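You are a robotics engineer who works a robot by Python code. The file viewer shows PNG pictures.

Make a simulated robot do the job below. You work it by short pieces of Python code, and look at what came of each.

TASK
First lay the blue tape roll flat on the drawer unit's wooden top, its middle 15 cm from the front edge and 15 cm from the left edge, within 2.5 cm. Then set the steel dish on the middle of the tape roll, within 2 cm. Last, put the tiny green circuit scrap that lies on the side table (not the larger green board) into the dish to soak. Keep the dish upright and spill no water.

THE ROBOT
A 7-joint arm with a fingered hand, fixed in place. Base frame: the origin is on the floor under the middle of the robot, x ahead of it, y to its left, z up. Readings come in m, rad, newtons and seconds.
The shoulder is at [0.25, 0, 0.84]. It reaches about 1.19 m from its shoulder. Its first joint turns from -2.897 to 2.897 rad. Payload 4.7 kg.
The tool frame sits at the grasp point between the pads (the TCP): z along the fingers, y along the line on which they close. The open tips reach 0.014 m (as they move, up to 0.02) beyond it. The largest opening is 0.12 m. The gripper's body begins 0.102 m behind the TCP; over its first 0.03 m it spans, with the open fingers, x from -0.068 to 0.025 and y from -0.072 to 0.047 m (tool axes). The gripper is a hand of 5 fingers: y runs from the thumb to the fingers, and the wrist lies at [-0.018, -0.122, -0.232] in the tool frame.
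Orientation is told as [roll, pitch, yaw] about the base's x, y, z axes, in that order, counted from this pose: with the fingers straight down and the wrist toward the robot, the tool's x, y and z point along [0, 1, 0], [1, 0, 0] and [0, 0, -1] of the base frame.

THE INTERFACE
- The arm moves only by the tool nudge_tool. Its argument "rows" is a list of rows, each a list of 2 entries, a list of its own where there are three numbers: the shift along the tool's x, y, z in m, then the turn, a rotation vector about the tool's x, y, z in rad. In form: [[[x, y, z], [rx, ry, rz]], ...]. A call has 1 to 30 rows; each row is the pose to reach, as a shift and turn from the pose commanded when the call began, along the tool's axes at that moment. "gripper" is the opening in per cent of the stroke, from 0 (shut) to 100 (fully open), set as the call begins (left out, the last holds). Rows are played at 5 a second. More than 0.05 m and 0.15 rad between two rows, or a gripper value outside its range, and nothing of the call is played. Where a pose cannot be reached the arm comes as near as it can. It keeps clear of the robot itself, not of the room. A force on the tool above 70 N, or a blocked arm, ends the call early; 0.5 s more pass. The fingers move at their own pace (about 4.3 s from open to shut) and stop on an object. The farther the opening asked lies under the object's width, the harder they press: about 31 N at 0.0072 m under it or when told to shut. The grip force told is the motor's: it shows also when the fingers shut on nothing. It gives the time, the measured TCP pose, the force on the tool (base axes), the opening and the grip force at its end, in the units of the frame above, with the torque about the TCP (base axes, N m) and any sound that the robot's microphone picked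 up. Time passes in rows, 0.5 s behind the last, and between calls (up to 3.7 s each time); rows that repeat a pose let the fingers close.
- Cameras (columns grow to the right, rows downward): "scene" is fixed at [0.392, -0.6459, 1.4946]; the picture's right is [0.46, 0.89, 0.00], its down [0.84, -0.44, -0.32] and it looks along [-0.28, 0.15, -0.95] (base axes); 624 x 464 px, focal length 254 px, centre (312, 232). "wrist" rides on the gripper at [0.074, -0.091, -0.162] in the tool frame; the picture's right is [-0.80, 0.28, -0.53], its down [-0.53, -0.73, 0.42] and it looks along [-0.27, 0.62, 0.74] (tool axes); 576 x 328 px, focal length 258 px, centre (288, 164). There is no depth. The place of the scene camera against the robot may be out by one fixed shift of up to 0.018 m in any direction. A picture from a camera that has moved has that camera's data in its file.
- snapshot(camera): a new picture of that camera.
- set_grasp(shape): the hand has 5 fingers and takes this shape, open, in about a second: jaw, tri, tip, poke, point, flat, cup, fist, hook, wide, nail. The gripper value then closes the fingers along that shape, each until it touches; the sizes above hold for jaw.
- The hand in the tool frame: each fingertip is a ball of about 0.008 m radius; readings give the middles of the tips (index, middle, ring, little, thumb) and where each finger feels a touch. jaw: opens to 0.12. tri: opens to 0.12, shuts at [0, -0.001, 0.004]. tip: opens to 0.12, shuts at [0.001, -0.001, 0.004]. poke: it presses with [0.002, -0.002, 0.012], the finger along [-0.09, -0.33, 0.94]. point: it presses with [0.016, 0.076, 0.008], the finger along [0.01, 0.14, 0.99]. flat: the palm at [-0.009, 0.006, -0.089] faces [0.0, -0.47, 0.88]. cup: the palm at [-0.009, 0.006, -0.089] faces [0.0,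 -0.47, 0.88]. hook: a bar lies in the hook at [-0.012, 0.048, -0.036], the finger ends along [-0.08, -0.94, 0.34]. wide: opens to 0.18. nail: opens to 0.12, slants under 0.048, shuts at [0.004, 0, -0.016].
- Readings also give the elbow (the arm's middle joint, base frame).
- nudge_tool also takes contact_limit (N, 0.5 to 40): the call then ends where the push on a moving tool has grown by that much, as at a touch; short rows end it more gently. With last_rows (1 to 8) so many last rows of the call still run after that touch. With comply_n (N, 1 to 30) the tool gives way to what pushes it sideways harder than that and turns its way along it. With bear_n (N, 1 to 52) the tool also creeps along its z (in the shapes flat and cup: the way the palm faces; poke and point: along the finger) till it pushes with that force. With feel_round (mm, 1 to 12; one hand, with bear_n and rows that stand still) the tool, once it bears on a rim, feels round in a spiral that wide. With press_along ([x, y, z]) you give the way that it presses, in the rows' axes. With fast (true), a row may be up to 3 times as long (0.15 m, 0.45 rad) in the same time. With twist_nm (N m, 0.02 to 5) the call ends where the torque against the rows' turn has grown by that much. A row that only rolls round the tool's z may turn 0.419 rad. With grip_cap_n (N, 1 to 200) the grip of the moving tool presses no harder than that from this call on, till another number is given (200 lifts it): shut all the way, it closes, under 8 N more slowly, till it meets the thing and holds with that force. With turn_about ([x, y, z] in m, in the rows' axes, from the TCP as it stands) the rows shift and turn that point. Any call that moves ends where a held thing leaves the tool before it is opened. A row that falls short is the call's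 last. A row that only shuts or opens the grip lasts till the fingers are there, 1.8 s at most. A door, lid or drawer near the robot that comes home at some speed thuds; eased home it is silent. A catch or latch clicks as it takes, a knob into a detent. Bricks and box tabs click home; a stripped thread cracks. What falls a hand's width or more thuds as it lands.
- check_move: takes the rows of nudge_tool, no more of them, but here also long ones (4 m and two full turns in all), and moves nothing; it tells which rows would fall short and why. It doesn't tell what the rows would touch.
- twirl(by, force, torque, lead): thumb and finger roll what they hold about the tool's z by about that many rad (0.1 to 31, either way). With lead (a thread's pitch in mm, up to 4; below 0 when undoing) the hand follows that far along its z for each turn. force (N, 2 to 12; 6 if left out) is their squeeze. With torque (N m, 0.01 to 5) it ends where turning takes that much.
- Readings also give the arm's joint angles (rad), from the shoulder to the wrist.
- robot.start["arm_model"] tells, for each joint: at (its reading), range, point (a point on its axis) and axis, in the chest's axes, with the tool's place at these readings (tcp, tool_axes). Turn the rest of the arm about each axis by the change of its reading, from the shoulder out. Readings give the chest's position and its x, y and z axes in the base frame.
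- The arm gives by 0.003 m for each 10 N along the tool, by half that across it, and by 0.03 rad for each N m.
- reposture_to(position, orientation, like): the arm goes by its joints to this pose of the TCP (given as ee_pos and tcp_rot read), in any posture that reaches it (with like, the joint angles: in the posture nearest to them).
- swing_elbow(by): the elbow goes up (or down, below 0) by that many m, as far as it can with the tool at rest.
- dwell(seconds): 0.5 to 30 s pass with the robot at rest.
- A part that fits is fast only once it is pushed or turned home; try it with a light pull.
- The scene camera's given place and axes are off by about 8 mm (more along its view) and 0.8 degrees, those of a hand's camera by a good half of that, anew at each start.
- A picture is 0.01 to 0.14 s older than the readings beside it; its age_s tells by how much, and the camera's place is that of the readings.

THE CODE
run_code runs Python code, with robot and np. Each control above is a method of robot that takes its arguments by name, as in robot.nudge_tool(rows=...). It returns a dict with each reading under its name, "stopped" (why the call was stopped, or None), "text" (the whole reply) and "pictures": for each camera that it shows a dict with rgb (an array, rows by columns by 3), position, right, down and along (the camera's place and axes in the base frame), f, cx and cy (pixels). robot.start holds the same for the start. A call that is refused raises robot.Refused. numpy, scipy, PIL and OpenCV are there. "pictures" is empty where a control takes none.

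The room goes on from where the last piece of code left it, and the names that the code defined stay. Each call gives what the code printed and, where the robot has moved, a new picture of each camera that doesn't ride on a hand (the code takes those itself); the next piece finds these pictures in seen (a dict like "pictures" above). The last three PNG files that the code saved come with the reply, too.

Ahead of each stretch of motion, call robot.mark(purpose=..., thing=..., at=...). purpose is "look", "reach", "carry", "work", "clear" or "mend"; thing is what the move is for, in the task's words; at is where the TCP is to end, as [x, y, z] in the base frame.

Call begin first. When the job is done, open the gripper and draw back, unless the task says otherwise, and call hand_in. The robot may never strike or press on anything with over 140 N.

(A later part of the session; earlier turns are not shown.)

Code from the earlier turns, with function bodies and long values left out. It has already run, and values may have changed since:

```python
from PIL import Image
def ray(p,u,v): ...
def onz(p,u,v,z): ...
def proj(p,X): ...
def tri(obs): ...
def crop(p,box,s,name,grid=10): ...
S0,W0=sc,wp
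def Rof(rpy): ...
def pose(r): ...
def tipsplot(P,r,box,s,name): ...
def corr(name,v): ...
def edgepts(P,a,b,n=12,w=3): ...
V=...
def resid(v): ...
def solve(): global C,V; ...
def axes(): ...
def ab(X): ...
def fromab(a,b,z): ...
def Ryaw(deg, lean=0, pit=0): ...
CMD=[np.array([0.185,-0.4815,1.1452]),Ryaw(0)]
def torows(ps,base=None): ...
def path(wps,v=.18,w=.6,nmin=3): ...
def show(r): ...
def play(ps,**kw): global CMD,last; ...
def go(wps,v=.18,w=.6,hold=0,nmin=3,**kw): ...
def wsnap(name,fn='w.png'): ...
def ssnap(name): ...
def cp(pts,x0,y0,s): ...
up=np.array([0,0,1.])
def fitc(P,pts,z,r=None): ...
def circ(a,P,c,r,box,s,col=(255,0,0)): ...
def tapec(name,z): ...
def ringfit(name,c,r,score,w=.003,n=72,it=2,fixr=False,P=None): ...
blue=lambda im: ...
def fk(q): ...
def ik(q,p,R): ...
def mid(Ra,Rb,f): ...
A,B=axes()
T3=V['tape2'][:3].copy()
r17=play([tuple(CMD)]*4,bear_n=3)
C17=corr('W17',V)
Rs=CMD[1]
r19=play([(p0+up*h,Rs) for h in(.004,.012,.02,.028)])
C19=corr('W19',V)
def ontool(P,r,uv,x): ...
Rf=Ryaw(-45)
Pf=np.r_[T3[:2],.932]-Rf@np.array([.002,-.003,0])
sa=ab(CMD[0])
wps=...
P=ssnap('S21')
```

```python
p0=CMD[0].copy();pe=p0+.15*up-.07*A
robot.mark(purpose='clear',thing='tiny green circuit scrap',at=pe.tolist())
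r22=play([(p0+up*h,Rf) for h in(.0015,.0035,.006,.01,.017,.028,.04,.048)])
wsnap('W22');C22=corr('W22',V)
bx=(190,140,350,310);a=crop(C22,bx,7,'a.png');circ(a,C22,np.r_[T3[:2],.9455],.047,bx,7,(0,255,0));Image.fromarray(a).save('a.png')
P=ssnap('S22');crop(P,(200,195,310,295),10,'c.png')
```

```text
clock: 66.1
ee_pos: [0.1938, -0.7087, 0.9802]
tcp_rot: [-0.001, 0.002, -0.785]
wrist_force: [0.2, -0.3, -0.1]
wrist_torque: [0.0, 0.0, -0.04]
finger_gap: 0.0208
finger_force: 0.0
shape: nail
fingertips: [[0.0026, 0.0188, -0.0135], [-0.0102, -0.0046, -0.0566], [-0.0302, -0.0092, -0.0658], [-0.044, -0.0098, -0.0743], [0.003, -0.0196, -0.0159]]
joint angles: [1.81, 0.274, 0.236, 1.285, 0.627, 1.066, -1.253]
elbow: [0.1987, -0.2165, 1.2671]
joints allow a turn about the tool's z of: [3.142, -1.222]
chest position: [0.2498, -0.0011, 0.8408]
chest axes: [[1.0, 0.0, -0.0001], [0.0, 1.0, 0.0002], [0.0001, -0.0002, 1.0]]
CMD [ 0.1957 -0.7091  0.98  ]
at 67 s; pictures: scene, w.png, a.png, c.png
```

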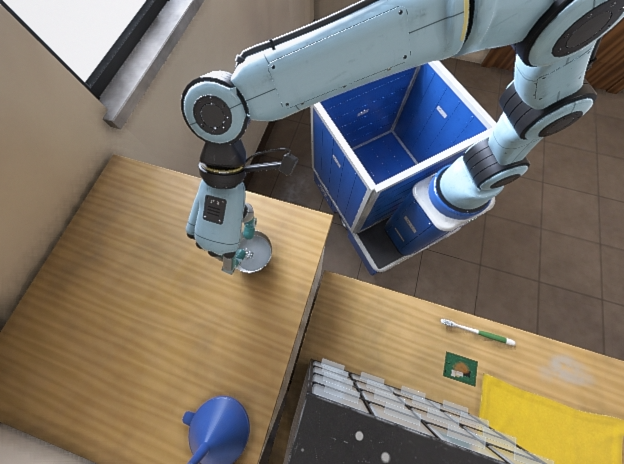

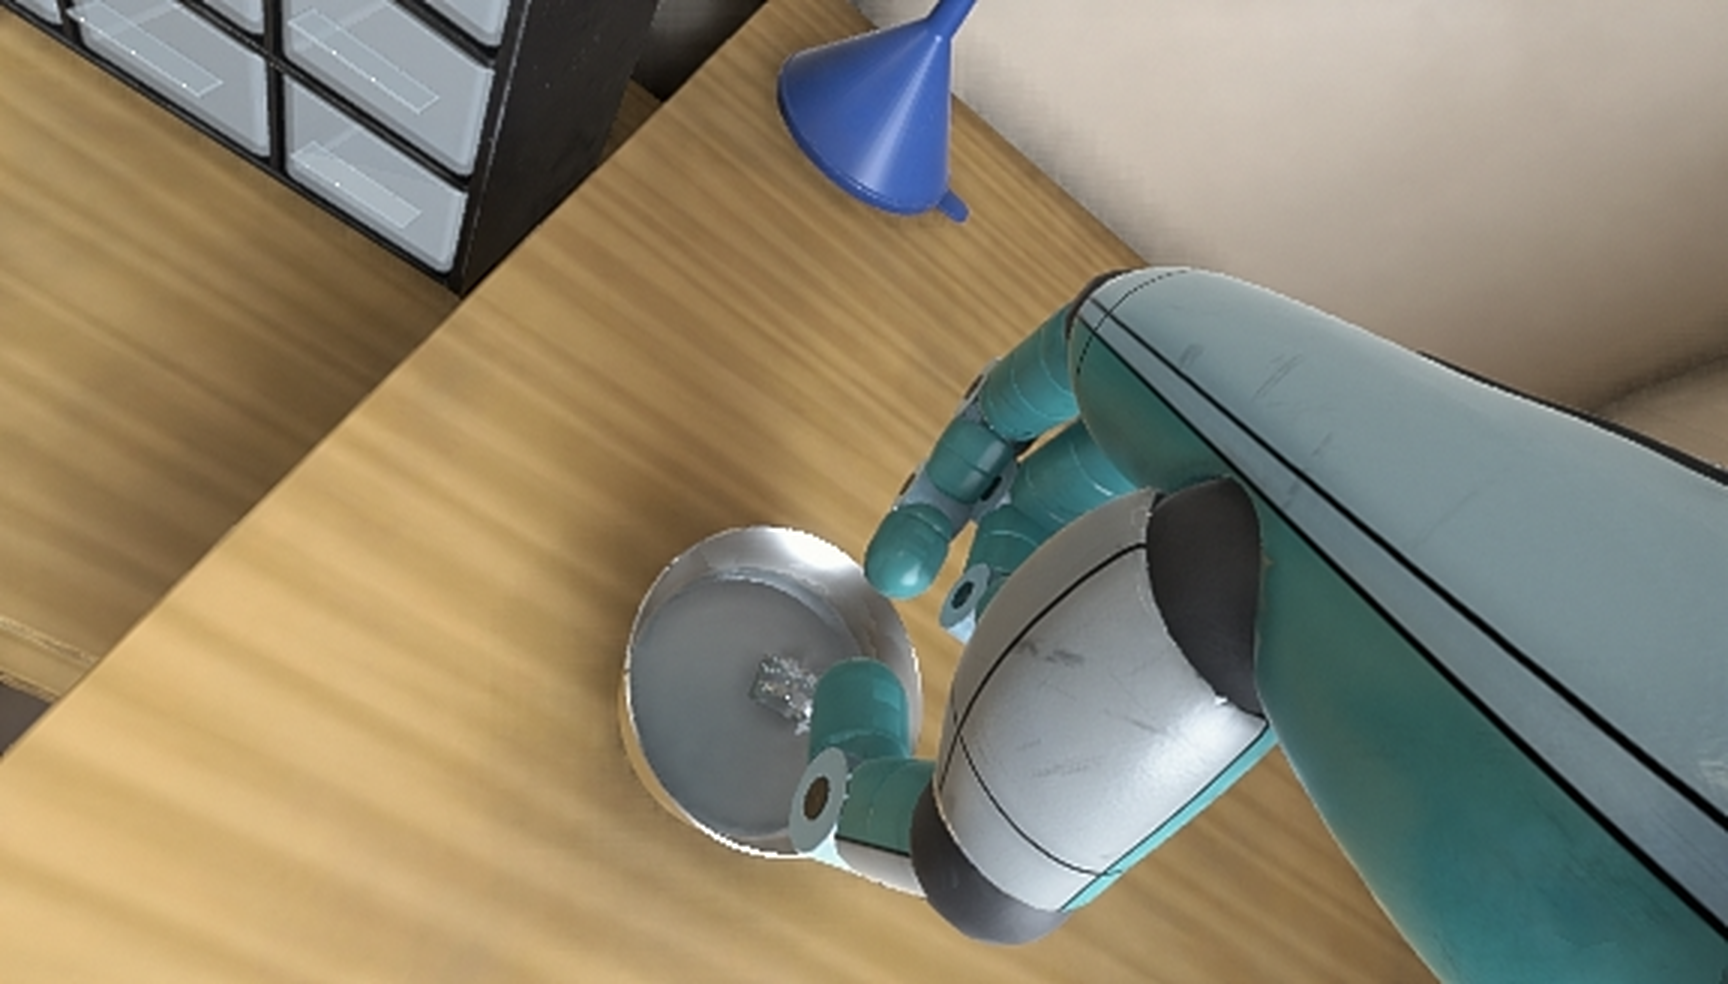

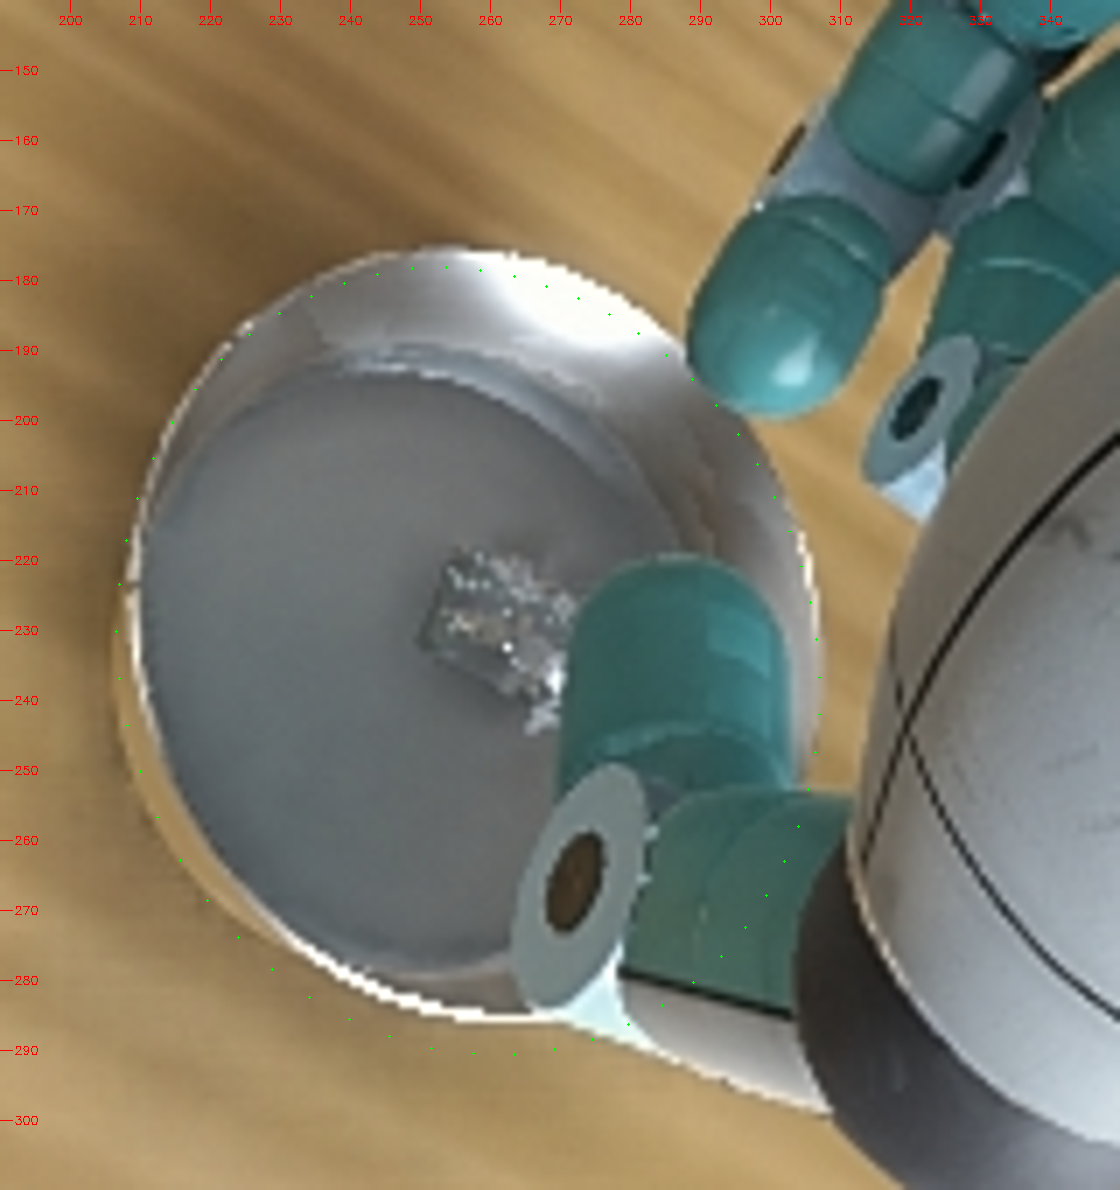

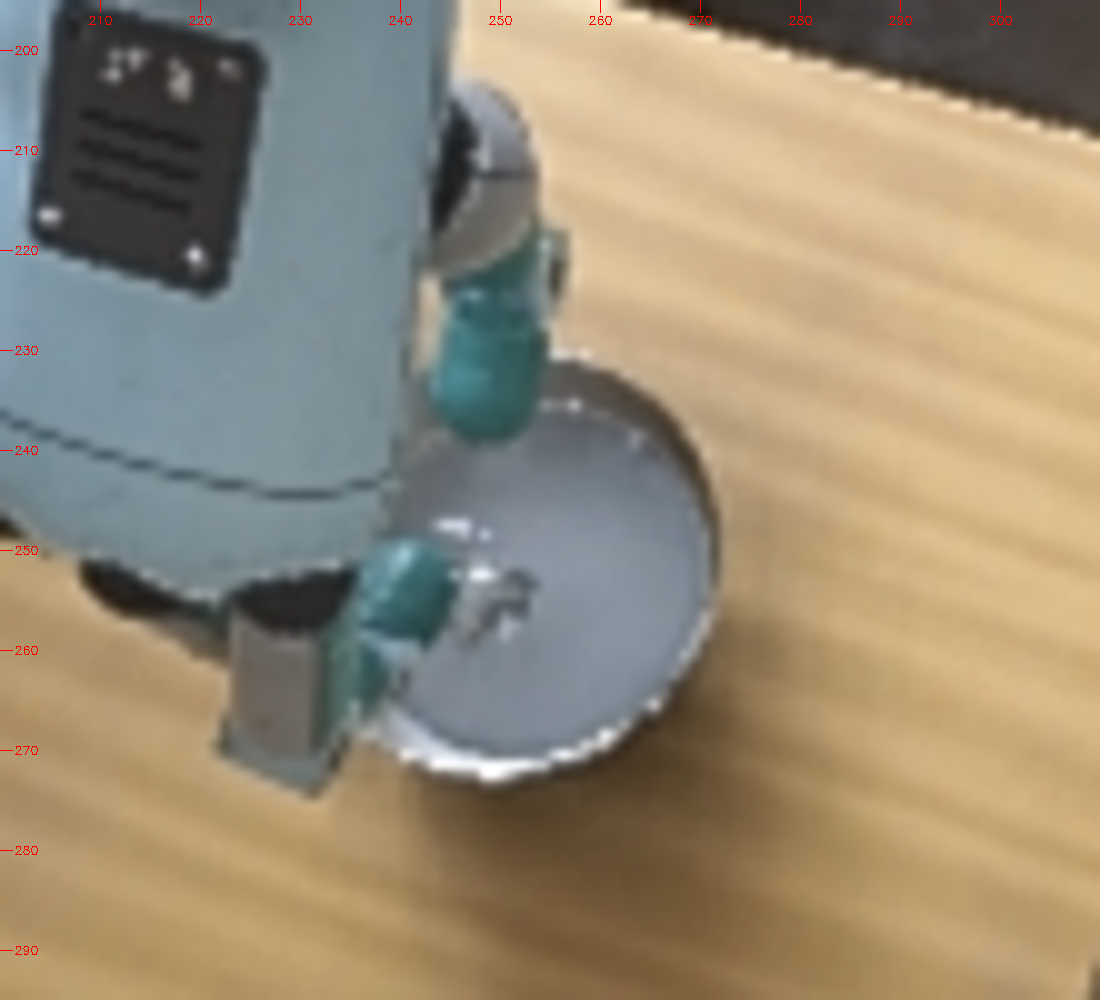

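```python
pe=fromab(.03,-.14,1.10)
robot.mark(purpose='clear',thing='steel dish',at=pe.tolist())
r23=go([(CMD[0]+.05*up-.02*A,Rf),(pe,Rf)],v=.09,gripper=100)
wsnap('W23');P=ssnap('S23');Cs=corr('S23',V)
bx=(200,195,345,295);a=crop(Cs,bx,9,'c.png');circ(a,Cs,np.r_[T3[:2],.9455],.047,bx,9,(0,255,0));Image.fromarray(a).save('c.png')
f=fitc(C22,cp([(450,247),(620,292),(805,540),(825,690),(480,1022),(300,955),(130,620),(160,440),(248,322)],190,140,7),.9455)
print('dish',ab(f[0]),f[1:],'tape',ab(T3))
d=np.abs(P['rgb'].astype(int)-S0['rgb']).sum(2);Image.fromarray(np.clip(d*2,0,255).astype(np.uint8)).resize((1248,928)).save('a.png')
```

```text
clock: 70.6
ee_pos: [0.117, -0.6193, 1.0994]
tcp_rot: [-0.001, 0.0, -0.785]
wrist_force: [0.1, 0.5, -1.0]
wrist_torque: [0.02, -0.02, 0.02]
finger_gap: 0.1134
finger_force: 0.2
shape: nail
fingertips: [[-0.0008, 0.0659, 0.0036], [-0.0102, -0.0046, -0.0566], [-0.0302, -0.0092, -0.0658], [-0.044, -0.0098, -0.0743], [0.0004, -0.0693, 0.0024]]
joint angles: [1.972, 0.169, 0.159, 1.262, 0.613, 1.326, -1.269]
elbow: [0.1853, -0.1475, 1.2965]
joints allow a turn about the tool's z of: [2.967, -0.873]
chest position: [0.2497, -0.0011, 0.8408]
chest axes: [[1.0, 0.0, -0.0001], [0.0, 1.0, 0.0001], [0.0001, -0.0001, 1.0]]
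CMD [ 0.1168 -0.6206  1.1   ]
dish [ 0.1487 -0.1451  0.9455] (np.float64(0.04723233717700094), np.float64(0.0005487966612269454)) tape [ 0.1453 -0.1452  0.9157]
at 71 s; pictures: scene, w.png, c.png, a.png
```

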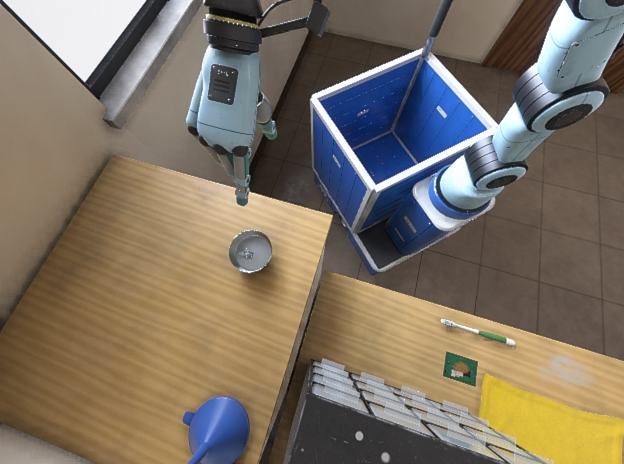

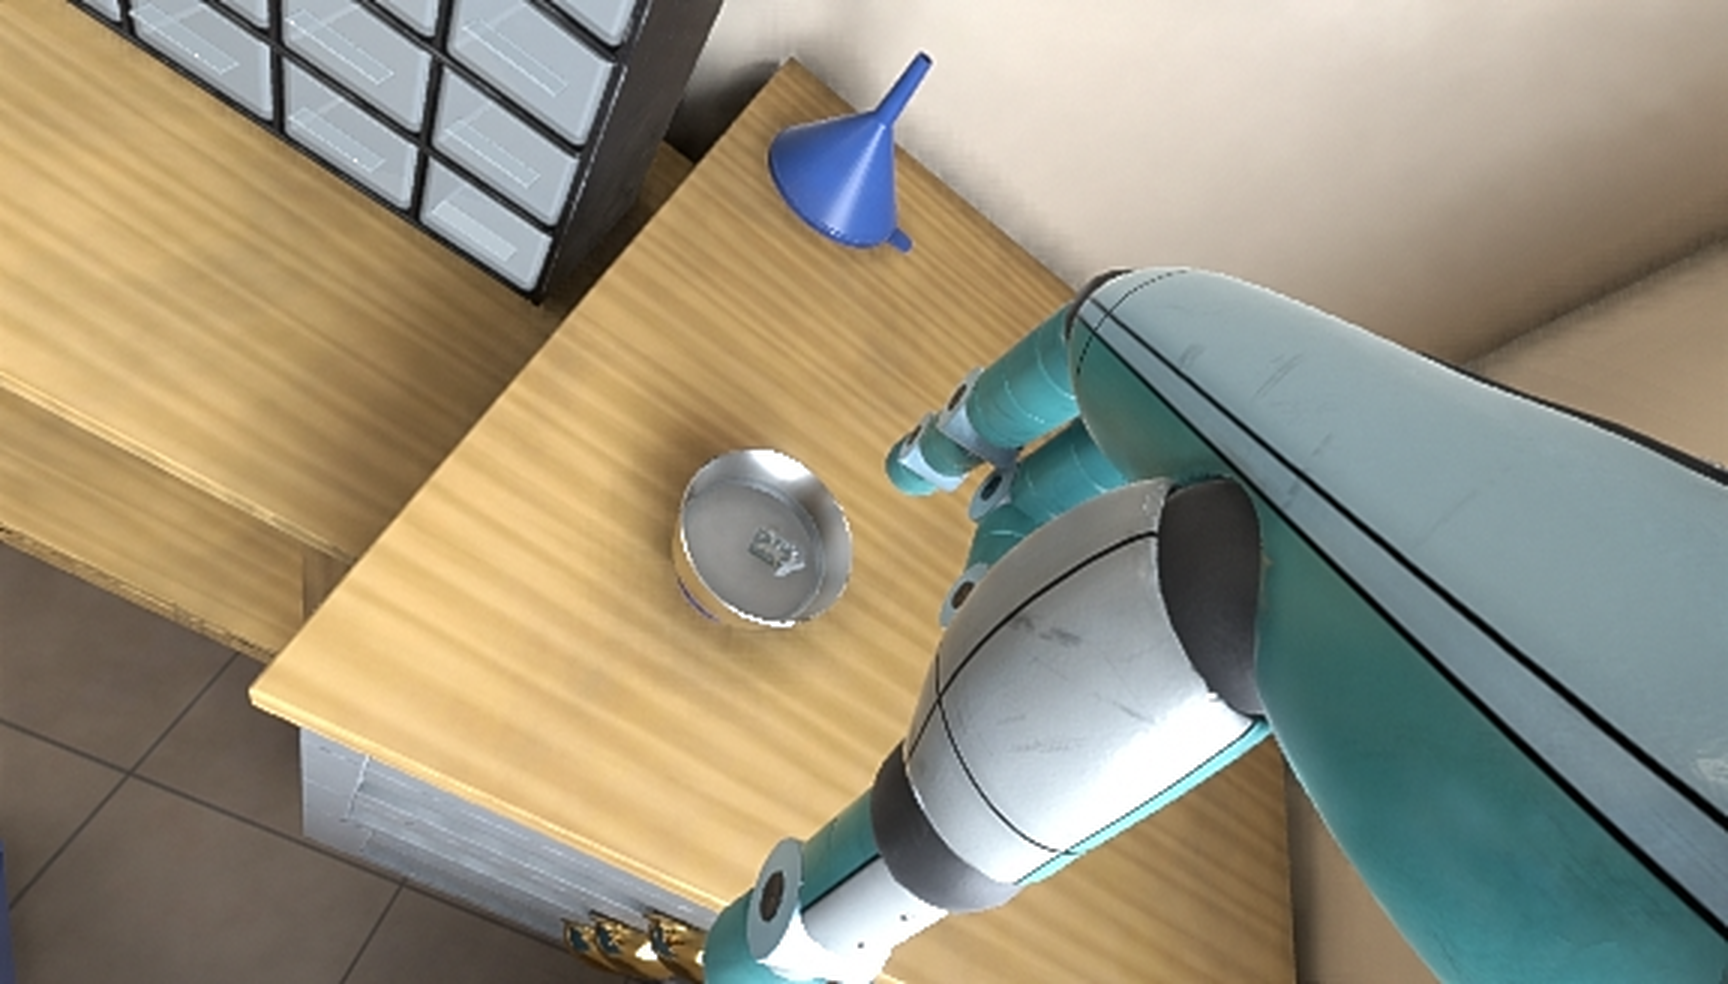

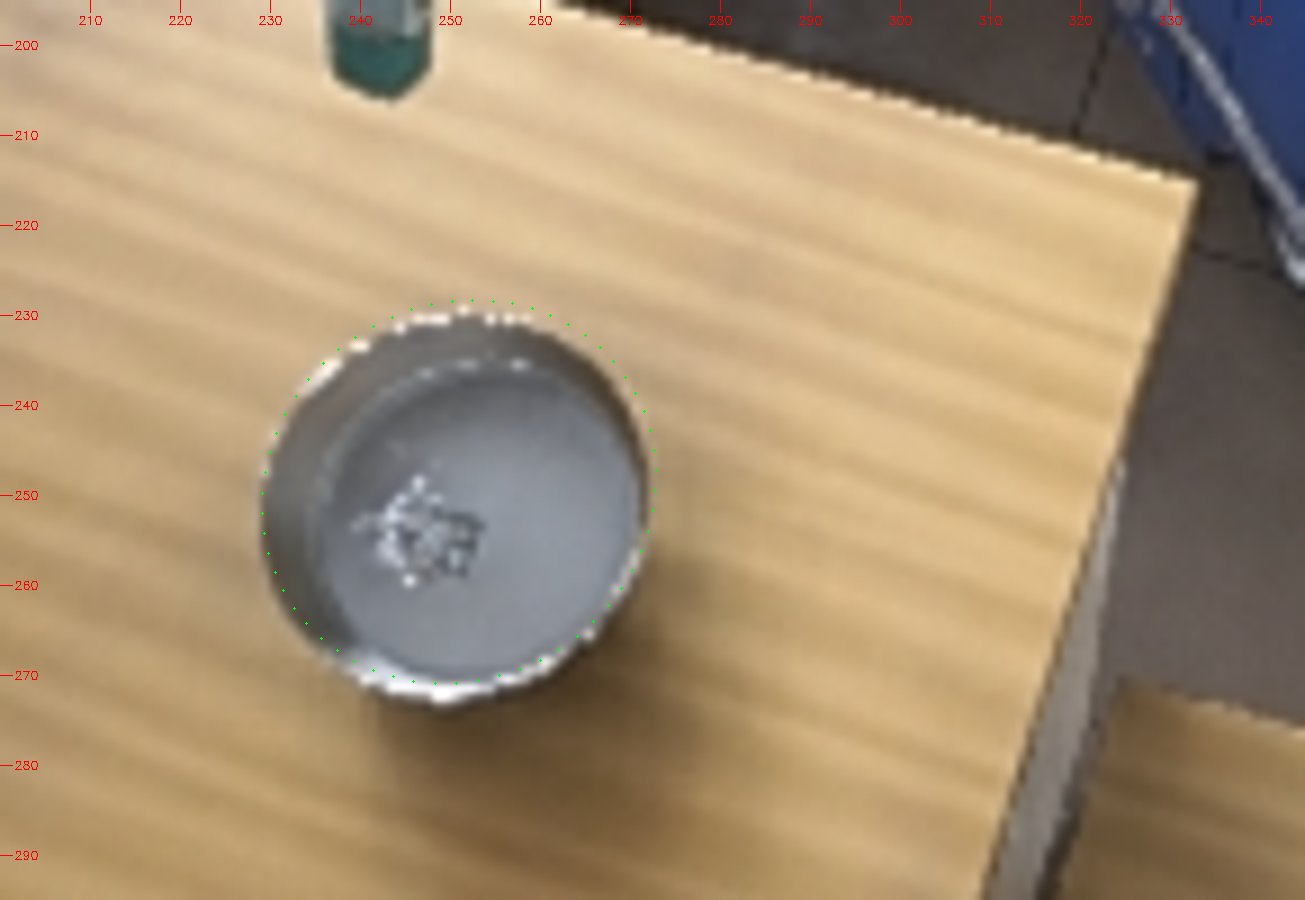

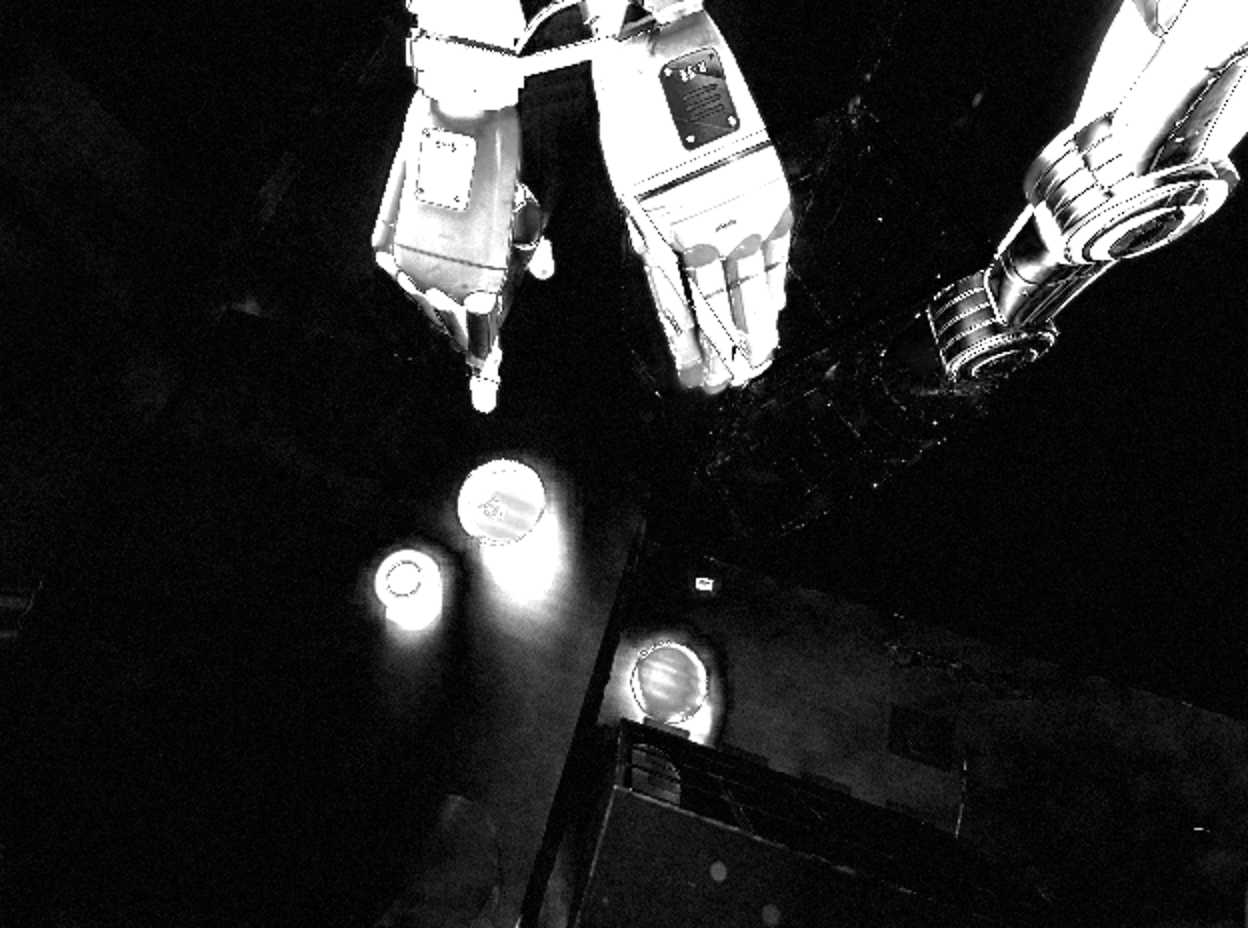

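Request:
hand_in()

```text
Handed in.
```

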